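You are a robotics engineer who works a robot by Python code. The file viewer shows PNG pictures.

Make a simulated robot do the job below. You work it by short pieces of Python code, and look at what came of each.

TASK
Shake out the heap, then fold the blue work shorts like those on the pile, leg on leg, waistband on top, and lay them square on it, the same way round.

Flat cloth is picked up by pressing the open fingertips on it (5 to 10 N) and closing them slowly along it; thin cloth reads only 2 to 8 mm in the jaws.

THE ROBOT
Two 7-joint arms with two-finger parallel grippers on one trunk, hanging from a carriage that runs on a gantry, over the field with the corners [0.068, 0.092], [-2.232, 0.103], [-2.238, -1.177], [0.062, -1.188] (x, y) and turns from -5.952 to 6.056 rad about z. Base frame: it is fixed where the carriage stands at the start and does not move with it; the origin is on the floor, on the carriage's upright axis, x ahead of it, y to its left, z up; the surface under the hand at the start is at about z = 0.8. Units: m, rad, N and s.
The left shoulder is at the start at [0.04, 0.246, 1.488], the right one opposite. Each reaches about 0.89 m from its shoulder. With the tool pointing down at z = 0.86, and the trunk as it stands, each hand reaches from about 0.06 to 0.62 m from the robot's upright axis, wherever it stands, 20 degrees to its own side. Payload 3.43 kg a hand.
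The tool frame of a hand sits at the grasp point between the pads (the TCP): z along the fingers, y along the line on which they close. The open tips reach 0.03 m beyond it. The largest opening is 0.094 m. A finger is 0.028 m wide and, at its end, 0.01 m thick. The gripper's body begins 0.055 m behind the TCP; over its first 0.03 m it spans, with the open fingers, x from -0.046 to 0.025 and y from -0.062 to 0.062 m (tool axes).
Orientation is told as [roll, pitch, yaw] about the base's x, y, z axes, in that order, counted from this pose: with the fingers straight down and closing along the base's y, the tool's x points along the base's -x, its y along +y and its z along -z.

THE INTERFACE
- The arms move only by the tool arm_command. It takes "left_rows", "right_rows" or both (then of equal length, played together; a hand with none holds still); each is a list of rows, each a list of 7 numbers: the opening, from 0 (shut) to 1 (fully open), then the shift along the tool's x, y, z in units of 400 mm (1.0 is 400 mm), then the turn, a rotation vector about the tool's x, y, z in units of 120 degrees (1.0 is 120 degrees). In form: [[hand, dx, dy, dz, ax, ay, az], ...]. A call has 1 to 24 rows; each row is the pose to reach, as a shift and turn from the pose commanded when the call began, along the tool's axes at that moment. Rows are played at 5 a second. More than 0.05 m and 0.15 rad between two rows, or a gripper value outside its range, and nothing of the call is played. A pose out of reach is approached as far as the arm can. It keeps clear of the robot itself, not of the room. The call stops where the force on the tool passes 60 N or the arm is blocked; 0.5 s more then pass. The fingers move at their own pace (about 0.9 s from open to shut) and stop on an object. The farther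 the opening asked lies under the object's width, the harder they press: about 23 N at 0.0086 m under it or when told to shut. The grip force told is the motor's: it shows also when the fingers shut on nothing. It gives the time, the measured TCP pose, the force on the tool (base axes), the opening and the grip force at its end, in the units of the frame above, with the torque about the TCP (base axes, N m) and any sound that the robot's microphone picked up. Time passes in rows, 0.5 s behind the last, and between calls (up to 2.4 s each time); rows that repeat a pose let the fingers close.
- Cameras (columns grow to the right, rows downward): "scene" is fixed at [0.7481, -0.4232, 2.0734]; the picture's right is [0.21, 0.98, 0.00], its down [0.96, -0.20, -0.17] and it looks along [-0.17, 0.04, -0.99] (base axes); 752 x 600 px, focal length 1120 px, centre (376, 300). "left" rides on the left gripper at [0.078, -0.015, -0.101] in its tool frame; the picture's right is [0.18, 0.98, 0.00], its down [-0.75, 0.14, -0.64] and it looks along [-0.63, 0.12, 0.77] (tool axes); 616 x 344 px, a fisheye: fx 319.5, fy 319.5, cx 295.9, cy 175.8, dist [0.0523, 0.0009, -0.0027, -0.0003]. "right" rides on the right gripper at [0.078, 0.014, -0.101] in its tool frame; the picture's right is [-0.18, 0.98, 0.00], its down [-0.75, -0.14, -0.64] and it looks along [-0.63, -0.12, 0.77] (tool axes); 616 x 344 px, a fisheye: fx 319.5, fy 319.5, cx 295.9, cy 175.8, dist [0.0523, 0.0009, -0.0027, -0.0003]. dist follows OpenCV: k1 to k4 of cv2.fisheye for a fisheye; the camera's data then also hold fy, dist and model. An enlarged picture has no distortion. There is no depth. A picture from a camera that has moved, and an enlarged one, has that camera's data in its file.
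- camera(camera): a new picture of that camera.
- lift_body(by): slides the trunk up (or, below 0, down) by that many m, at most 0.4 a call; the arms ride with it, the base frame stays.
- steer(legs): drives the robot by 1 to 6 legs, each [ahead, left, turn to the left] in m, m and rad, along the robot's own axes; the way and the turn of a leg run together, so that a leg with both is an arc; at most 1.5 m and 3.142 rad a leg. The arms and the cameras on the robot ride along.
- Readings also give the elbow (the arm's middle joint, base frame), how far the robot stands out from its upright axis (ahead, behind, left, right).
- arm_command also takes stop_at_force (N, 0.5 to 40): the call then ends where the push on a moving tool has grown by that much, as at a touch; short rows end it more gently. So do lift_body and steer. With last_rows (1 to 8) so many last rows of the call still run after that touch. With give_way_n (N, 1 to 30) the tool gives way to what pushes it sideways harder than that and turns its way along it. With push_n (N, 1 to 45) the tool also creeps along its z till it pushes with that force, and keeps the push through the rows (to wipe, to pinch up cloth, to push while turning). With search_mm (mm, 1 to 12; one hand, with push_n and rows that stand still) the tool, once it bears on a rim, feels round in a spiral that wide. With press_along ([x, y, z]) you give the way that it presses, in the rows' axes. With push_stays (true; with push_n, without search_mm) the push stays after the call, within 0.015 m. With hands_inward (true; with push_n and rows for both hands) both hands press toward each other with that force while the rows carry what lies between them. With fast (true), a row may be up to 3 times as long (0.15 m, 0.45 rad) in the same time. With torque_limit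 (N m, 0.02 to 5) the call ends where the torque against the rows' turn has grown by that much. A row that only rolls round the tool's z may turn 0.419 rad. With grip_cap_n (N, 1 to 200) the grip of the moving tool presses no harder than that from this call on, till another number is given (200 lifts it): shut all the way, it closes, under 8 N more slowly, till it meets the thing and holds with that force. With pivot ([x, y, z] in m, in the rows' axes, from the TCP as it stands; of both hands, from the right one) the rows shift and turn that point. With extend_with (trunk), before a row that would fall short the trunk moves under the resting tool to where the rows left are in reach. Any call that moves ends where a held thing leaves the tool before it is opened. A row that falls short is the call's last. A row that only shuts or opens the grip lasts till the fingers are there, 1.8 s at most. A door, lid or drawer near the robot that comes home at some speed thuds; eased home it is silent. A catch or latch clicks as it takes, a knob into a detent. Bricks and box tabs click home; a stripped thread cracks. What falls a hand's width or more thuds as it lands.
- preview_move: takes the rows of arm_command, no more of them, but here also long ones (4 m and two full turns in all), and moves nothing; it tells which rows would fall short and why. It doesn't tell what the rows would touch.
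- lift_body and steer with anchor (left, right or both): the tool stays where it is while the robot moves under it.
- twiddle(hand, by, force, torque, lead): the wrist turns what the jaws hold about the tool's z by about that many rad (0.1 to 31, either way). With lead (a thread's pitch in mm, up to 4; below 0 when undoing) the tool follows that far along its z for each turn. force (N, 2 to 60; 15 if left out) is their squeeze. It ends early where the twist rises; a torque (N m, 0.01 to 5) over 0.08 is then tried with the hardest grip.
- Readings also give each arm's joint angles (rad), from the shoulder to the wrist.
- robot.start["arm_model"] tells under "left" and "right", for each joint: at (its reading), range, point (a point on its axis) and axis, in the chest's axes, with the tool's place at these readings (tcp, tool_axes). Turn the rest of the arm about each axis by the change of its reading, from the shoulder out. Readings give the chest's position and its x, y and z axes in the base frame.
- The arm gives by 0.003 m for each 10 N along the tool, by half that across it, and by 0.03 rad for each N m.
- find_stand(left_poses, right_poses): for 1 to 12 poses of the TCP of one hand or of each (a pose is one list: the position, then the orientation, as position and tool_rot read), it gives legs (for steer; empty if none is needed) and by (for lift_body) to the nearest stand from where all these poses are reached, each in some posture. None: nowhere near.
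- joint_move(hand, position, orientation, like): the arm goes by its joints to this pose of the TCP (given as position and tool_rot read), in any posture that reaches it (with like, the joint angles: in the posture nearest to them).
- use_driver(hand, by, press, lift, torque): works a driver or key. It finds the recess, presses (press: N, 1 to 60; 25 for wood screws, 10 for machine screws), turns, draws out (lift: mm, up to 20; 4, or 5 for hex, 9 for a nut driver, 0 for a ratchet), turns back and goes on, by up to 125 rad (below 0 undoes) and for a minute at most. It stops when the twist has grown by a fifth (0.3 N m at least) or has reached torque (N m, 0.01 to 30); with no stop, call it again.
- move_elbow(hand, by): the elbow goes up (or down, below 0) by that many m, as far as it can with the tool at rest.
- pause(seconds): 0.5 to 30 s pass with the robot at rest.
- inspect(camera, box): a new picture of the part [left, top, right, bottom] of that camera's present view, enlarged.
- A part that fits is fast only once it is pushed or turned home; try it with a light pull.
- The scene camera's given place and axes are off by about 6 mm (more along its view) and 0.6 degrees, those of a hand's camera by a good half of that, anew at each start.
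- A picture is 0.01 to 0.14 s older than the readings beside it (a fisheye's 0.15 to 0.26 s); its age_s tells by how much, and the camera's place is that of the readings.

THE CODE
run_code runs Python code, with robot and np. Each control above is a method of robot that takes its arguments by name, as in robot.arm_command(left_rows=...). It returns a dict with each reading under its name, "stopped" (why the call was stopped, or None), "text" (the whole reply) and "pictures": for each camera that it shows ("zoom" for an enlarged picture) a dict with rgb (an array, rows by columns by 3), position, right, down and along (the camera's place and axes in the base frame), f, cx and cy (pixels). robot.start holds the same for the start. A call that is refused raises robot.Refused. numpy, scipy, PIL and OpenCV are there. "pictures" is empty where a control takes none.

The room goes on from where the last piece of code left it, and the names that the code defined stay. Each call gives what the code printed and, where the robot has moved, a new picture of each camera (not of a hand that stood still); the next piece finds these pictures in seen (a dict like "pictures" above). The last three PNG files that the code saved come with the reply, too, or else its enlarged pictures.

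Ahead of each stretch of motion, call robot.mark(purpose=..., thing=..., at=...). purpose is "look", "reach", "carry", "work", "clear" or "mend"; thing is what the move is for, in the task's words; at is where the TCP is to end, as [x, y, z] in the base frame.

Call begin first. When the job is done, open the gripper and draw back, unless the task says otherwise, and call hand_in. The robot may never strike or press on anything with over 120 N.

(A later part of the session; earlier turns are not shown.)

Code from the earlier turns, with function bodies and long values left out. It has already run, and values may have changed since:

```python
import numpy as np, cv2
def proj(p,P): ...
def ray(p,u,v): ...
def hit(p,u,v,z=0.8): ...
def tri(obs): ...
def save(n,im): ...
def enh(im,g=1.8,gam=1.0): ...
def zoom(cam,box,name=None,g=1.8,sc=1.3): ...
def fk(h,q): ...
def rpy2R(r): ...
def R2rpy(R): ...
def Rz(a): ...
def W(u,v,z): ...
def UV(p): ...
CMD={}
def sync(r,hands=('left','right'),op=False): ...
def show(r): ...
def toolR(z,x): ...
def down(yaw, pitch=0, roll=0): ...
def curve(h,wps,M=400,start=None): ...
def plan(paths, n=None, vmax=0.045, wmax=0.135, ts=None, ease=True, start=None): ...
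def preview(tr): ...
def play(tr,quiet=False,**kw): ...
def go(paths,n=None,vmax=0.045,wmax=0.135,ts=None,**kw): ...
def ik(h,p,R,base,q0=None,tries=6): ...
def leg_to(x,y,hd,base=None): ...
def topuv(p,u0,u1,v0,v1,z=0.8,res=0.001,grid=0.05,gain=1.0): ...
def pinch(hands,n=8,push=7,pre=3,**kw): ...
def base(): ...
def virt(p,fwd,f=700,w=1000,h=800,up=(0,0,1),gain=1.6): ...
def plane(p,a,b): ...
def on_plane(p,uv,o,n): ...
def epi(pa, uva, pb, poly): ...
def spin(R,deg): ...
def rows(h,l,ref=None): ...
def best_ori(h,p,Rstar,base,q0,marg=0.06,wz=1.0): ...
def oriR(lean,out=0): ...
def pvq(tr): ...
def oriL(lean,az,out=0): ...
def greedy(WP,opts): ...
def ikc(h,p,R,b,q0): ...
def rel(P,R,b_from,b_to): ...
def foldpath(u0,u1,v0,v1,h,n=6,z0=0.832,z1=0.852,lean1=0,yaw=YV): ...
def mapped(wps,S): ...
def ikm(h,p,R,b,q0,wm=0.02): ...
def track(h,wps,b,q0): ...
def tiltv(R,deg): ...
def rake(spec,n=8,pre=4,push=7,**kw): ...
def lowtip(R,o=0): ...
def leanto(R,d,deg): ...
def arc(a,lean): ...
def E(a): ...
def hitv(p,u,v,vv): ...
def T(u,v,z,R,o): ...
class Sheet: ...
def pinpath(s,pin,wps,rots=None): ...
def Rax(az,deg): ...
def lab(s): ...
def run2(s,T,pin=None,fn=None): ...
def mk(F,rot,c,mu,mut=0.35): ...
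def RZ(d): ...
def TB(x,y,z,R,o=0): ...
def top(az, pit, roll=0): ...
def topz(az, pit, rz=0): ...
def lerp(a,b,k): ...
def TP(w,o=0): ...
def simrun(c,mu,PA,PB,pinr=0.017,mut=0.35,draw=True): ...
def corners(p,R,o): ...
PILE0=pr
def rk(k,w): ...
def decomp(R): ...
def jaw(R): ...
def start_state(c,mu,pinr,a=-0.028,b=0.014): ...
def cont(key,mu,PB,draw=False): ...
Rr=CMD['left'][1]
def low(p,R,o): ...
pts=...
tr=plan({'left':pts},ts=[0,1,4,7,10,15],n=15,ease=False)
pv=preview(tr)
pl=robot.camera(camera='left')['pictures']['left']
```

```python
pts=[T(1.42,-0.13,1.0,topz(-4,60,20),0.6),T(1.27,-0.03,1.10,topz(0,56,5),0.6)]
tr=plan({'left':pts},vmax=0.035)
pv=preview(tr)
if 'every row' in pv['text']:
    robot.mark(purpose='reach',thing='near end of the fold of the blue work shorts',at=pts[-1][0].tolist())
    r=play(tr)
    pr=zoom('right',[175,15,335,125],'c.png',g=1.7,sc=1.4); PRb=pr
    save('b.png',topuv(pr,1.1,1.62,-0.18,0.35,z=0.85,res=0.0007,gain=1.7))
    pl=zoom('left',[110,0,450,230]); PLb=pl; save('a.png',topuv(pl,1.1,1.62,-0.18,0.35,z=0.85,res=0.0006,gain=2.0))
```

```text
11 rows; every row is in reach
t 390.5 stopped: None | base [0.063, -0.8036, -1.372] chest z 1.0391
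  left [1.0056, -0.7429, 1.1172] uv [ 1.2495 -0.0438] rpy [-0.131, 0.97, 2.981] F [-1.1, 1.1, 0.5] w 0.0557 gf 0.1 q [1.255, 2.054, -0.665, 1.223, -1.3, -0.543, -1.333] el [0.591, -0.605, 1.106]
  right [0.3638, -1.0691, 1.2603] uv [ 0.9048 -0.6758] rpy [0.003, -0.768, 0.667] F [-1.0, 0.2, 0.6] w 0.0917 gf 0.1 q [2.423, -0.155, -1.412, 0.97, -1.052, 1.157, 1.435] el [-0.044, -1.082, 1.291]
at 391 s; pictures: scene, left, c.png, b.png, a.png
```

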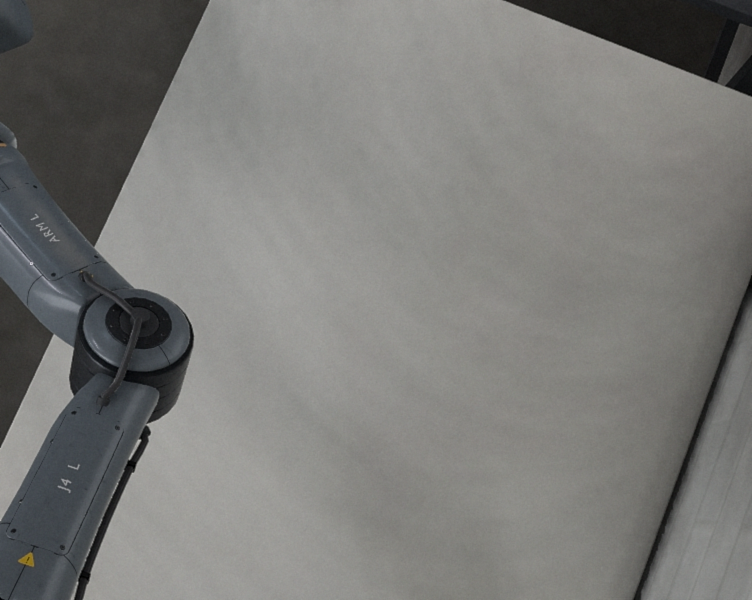

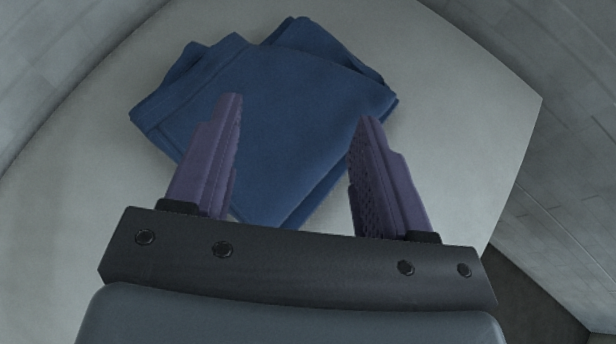

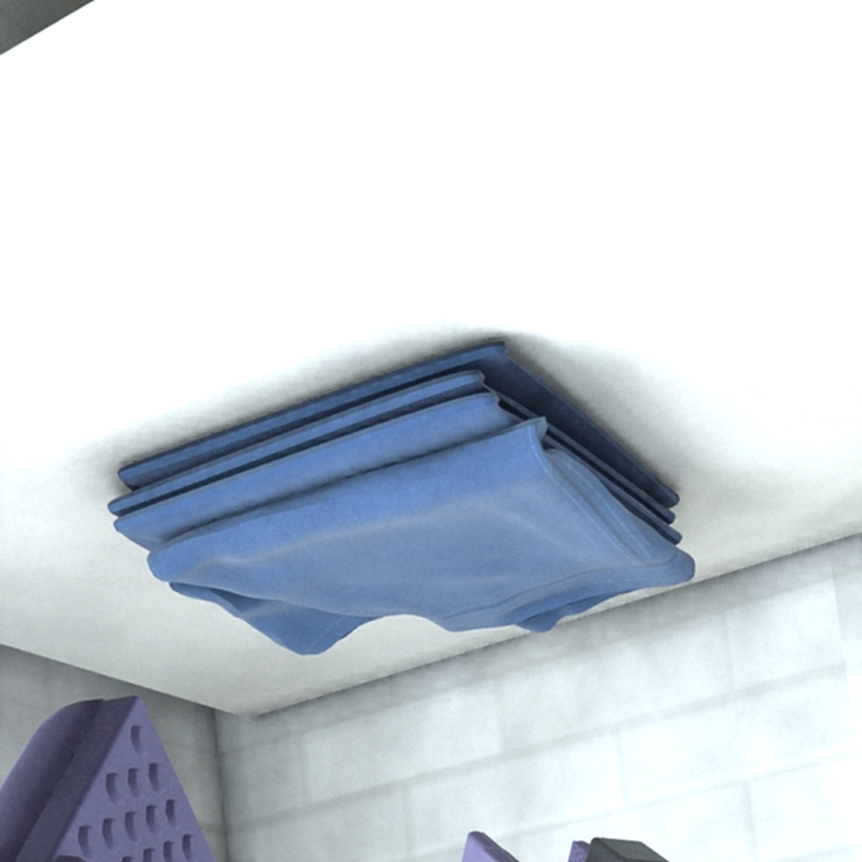

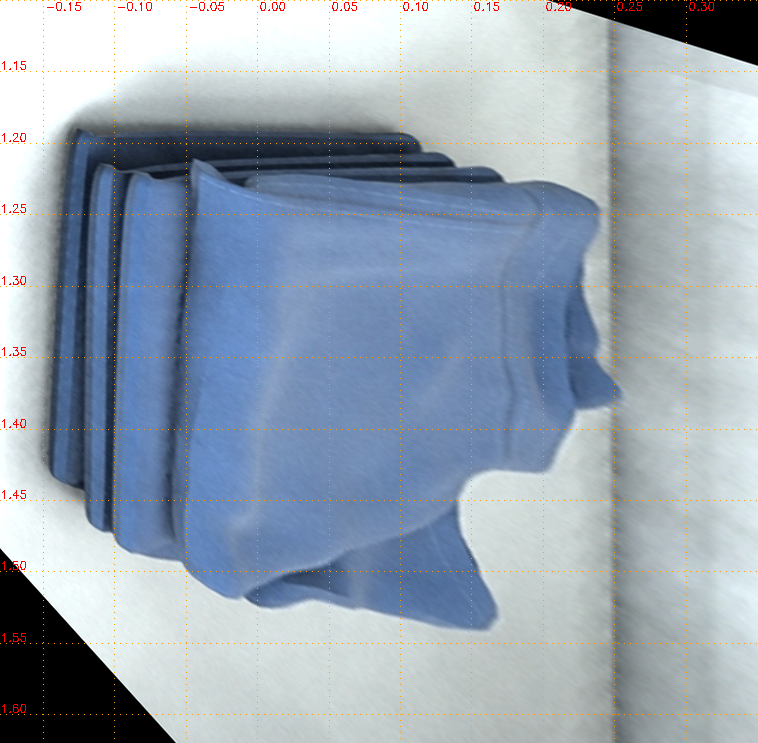

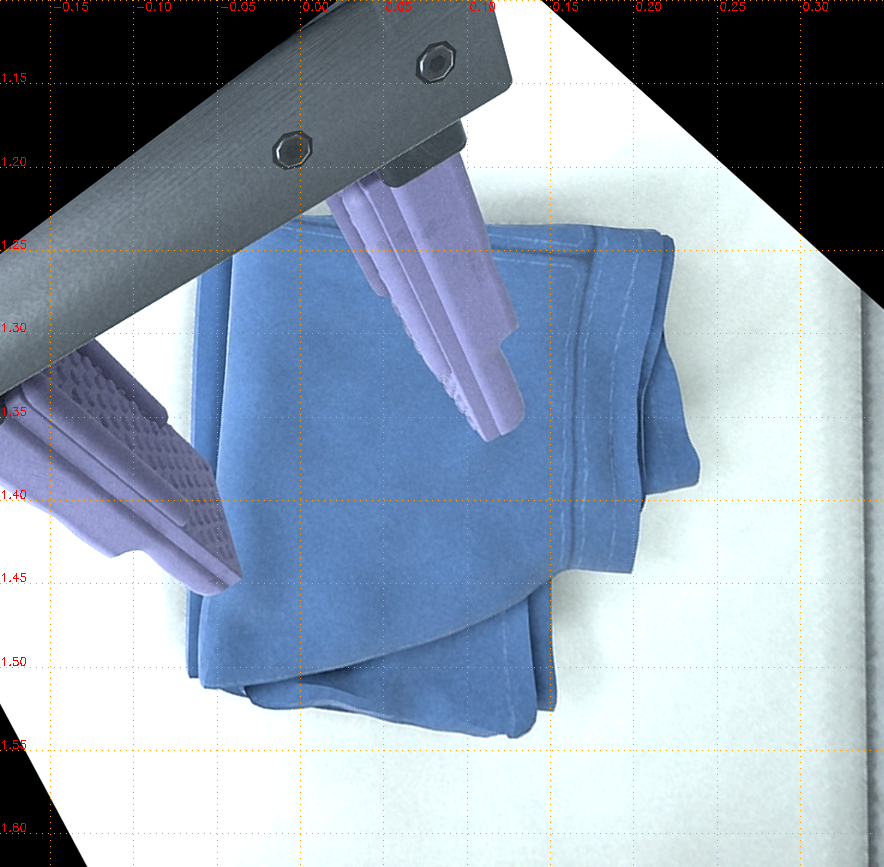

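```python
pA=zoom('left',[120,0,320,170],'a.png',g=2.4,sc=1.4)
pB=zoom('left',[270,0,420,150],'b.png',g=2.4,sc=1.4)
# overlay: the pile's outline (from the earlier picture of the bare pile) on the present top view
def rect(p,z): return topuv(p,1.15,1.6,-0.12,0.30,z=z,res=0.0005,gain=2.0)
im=rect(PLb,0.853)
out=[(495,345),(667,477),(458,541),(425,528),(380,524),(306,545),(280,543),(143,467)]
P=np.array([UV(hit(PILE0,a/1.3,b/1.3,0.838)) for a,b in out]); print(P.round(3))
cv2.polylines(im,[np.round(np.c_[(P[:,1]+0.12)/0.0005,(P[:,0]-1.15)/0.0005]).astype(np.int32)],True,(255,255,0),1)
save('c.png',im); print(UV(PLb['position']))
```

```text
[[ 1.234 -0.054  0.838]
 [ 1.234  0.206  0.838]
 [ 1.423  0.204  0.838]
 [ 1.428  0.161  0.838]
 [ 1.449  0.129  0.838]
 [ 1.517  0.123  0.838]
 [ 1.529  0.106  0.838]
 [ 1.507 -0.066  0.838]]
[ 1.2113 -0.0602  1.2389]
at 391 s; pictures: a.png, b.png, c.png
```

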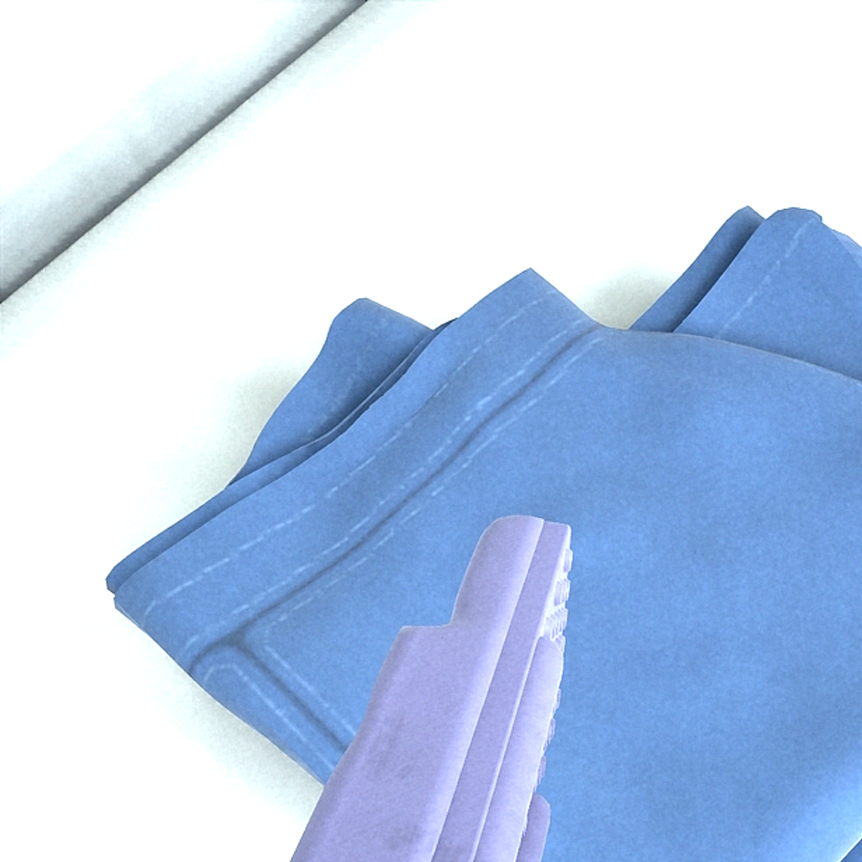

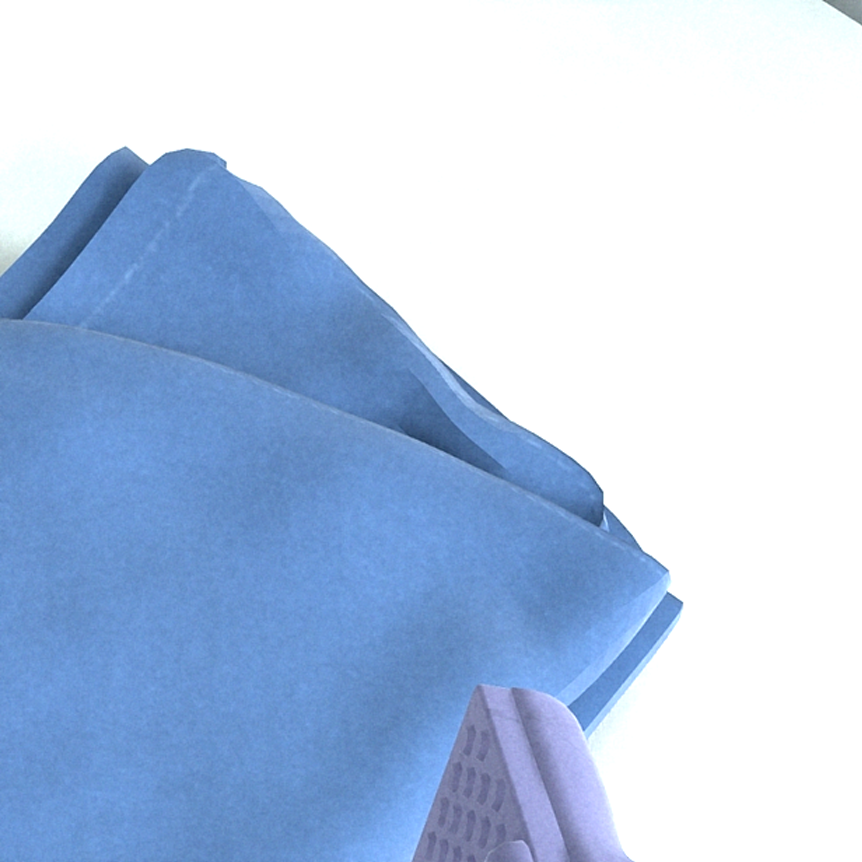

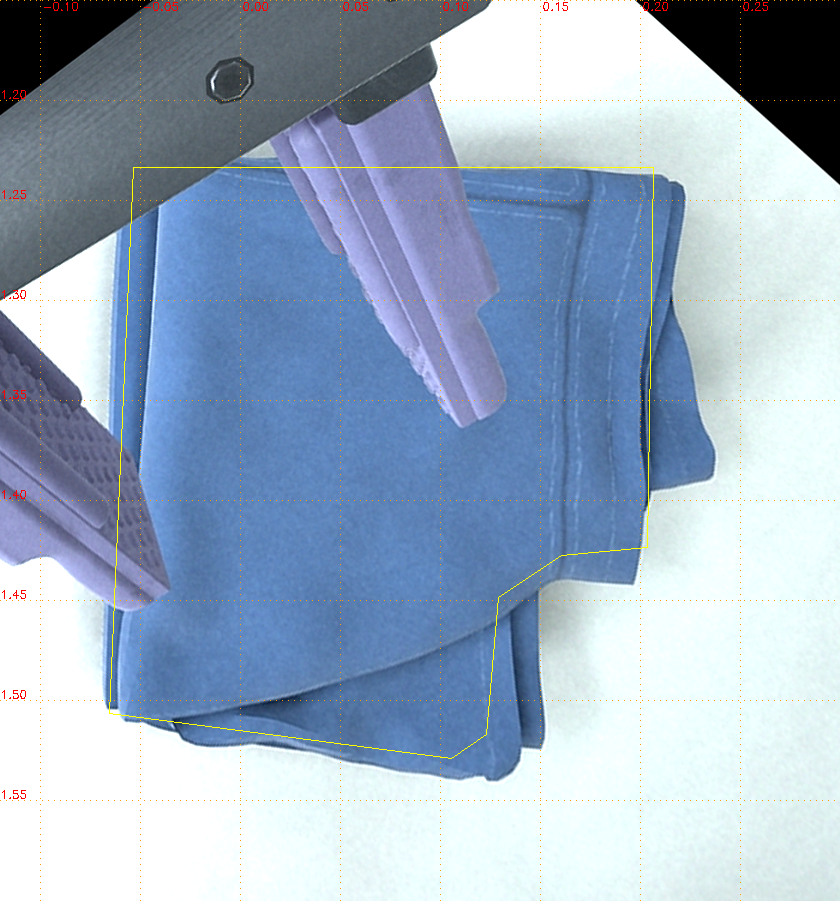

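```python
pts=[TB(0.93,-0.80,1.12,topz(4,58,5),1.0)]
tr=plan({'left':pts},vmax=0.03)
pv=preview(tr)
if 'every row' in pv['text']:
    robot.mark(purpose='clear',thing='blue work shorts on the pile',at=pts[-1][0].tolist())
    r=play(tr)
    pr=zoom('right',[175,15,335,125]); save('c.png',cv2.resize(enh(pr['rgb'],1.7)[::-1,::-1],None,fx=1.4,fy=1.4,interpolation=cv2.INTER_CUBIC))
    pl=zoom('left',[130,0,430,200],'a.png',g=2.2,sc=1.4)
    print('change since the last look (mean abs grey):',np.abs(pr['rgb'][230:480,60:520].astype(float)-PRb['rgb'][230:480,60:520]).mean().round(1))
```

```text
6 rows; every row is in reach
t 392.2 stopped: None | base [0.063, -0.8036, -1.372] chest z 1.0384
  left [0.9047, -0.8016, 1.1361] uv [ 1.1995 -0.1492] rpy [-0.136, 1.007, 3.049] F [-1.1, 3.1, 0.6] w 0.0939 gf 0.1 q [0.881, 2.342, -0.641, 1.709, -1.337, -0.346, -0.668] el [0.533, -0.585, 1.199]
  right [0.3639, -1.0688, 1.2604] uv [ 0.9047 -0.6755] rpy [0.002, -0.768, 0.668] F [-0.7, 0.2, 0.2] w 0.0917 gf 0.2 q [2.426, -0.157, -1.414, 0.967, -1.052, 1.161, 1.435] el [-0.044, -1.081, 1.291]
change since the last look (mean abs grey): 4.6
at 392 s; pictures: scene, left, c.png, a.png
```

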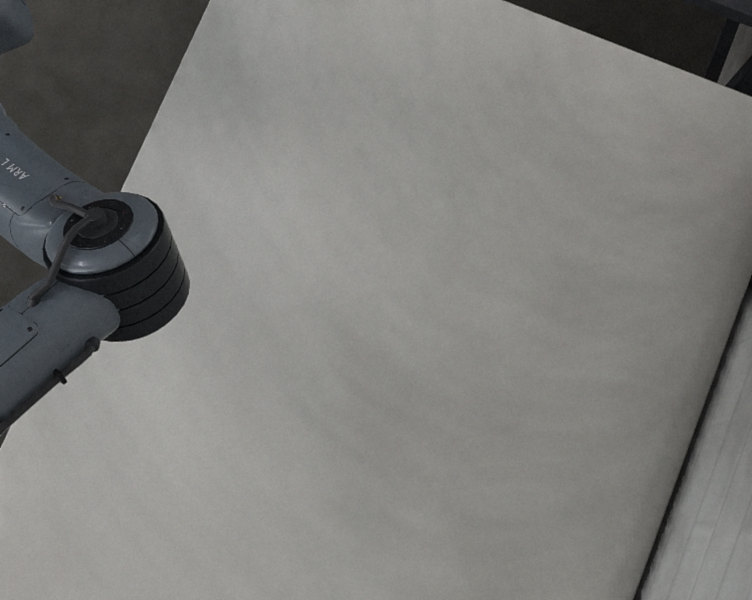

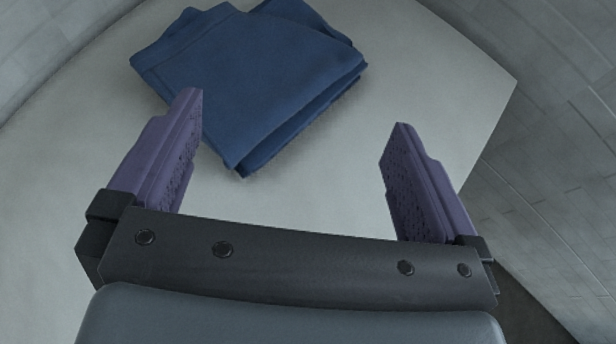

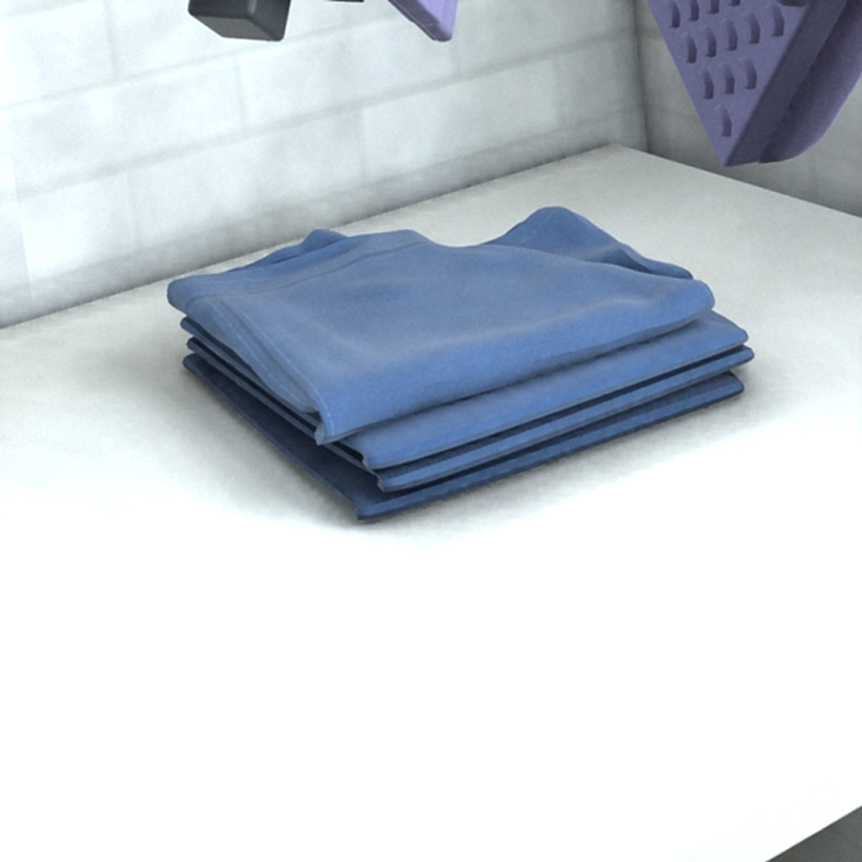

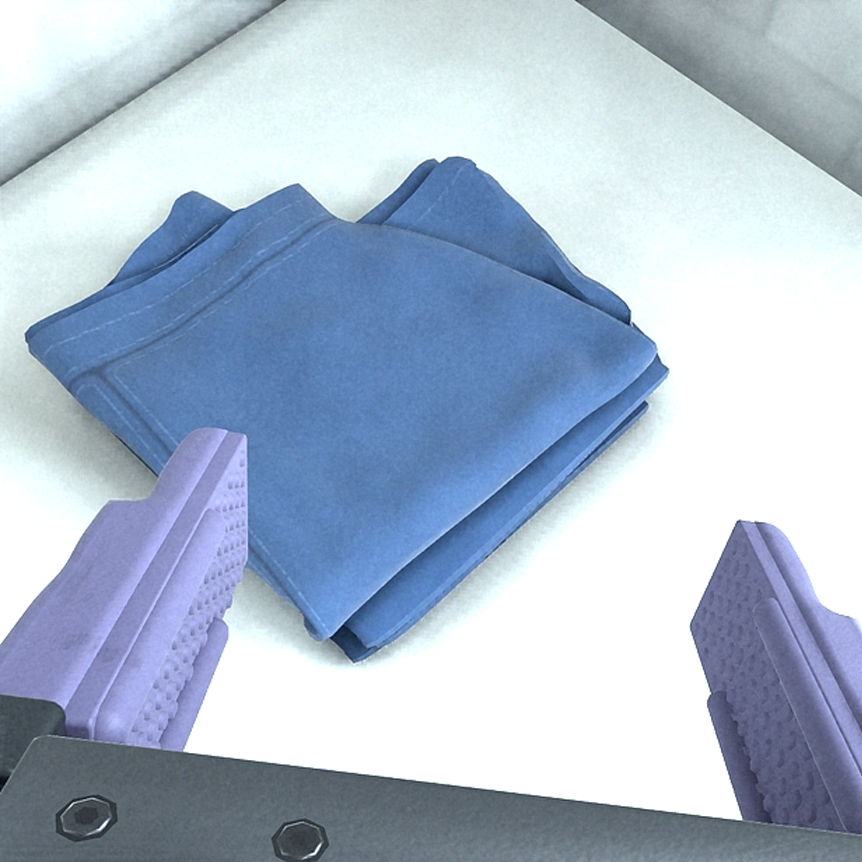

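Request:
hand_in()

```text
Handed in.
```

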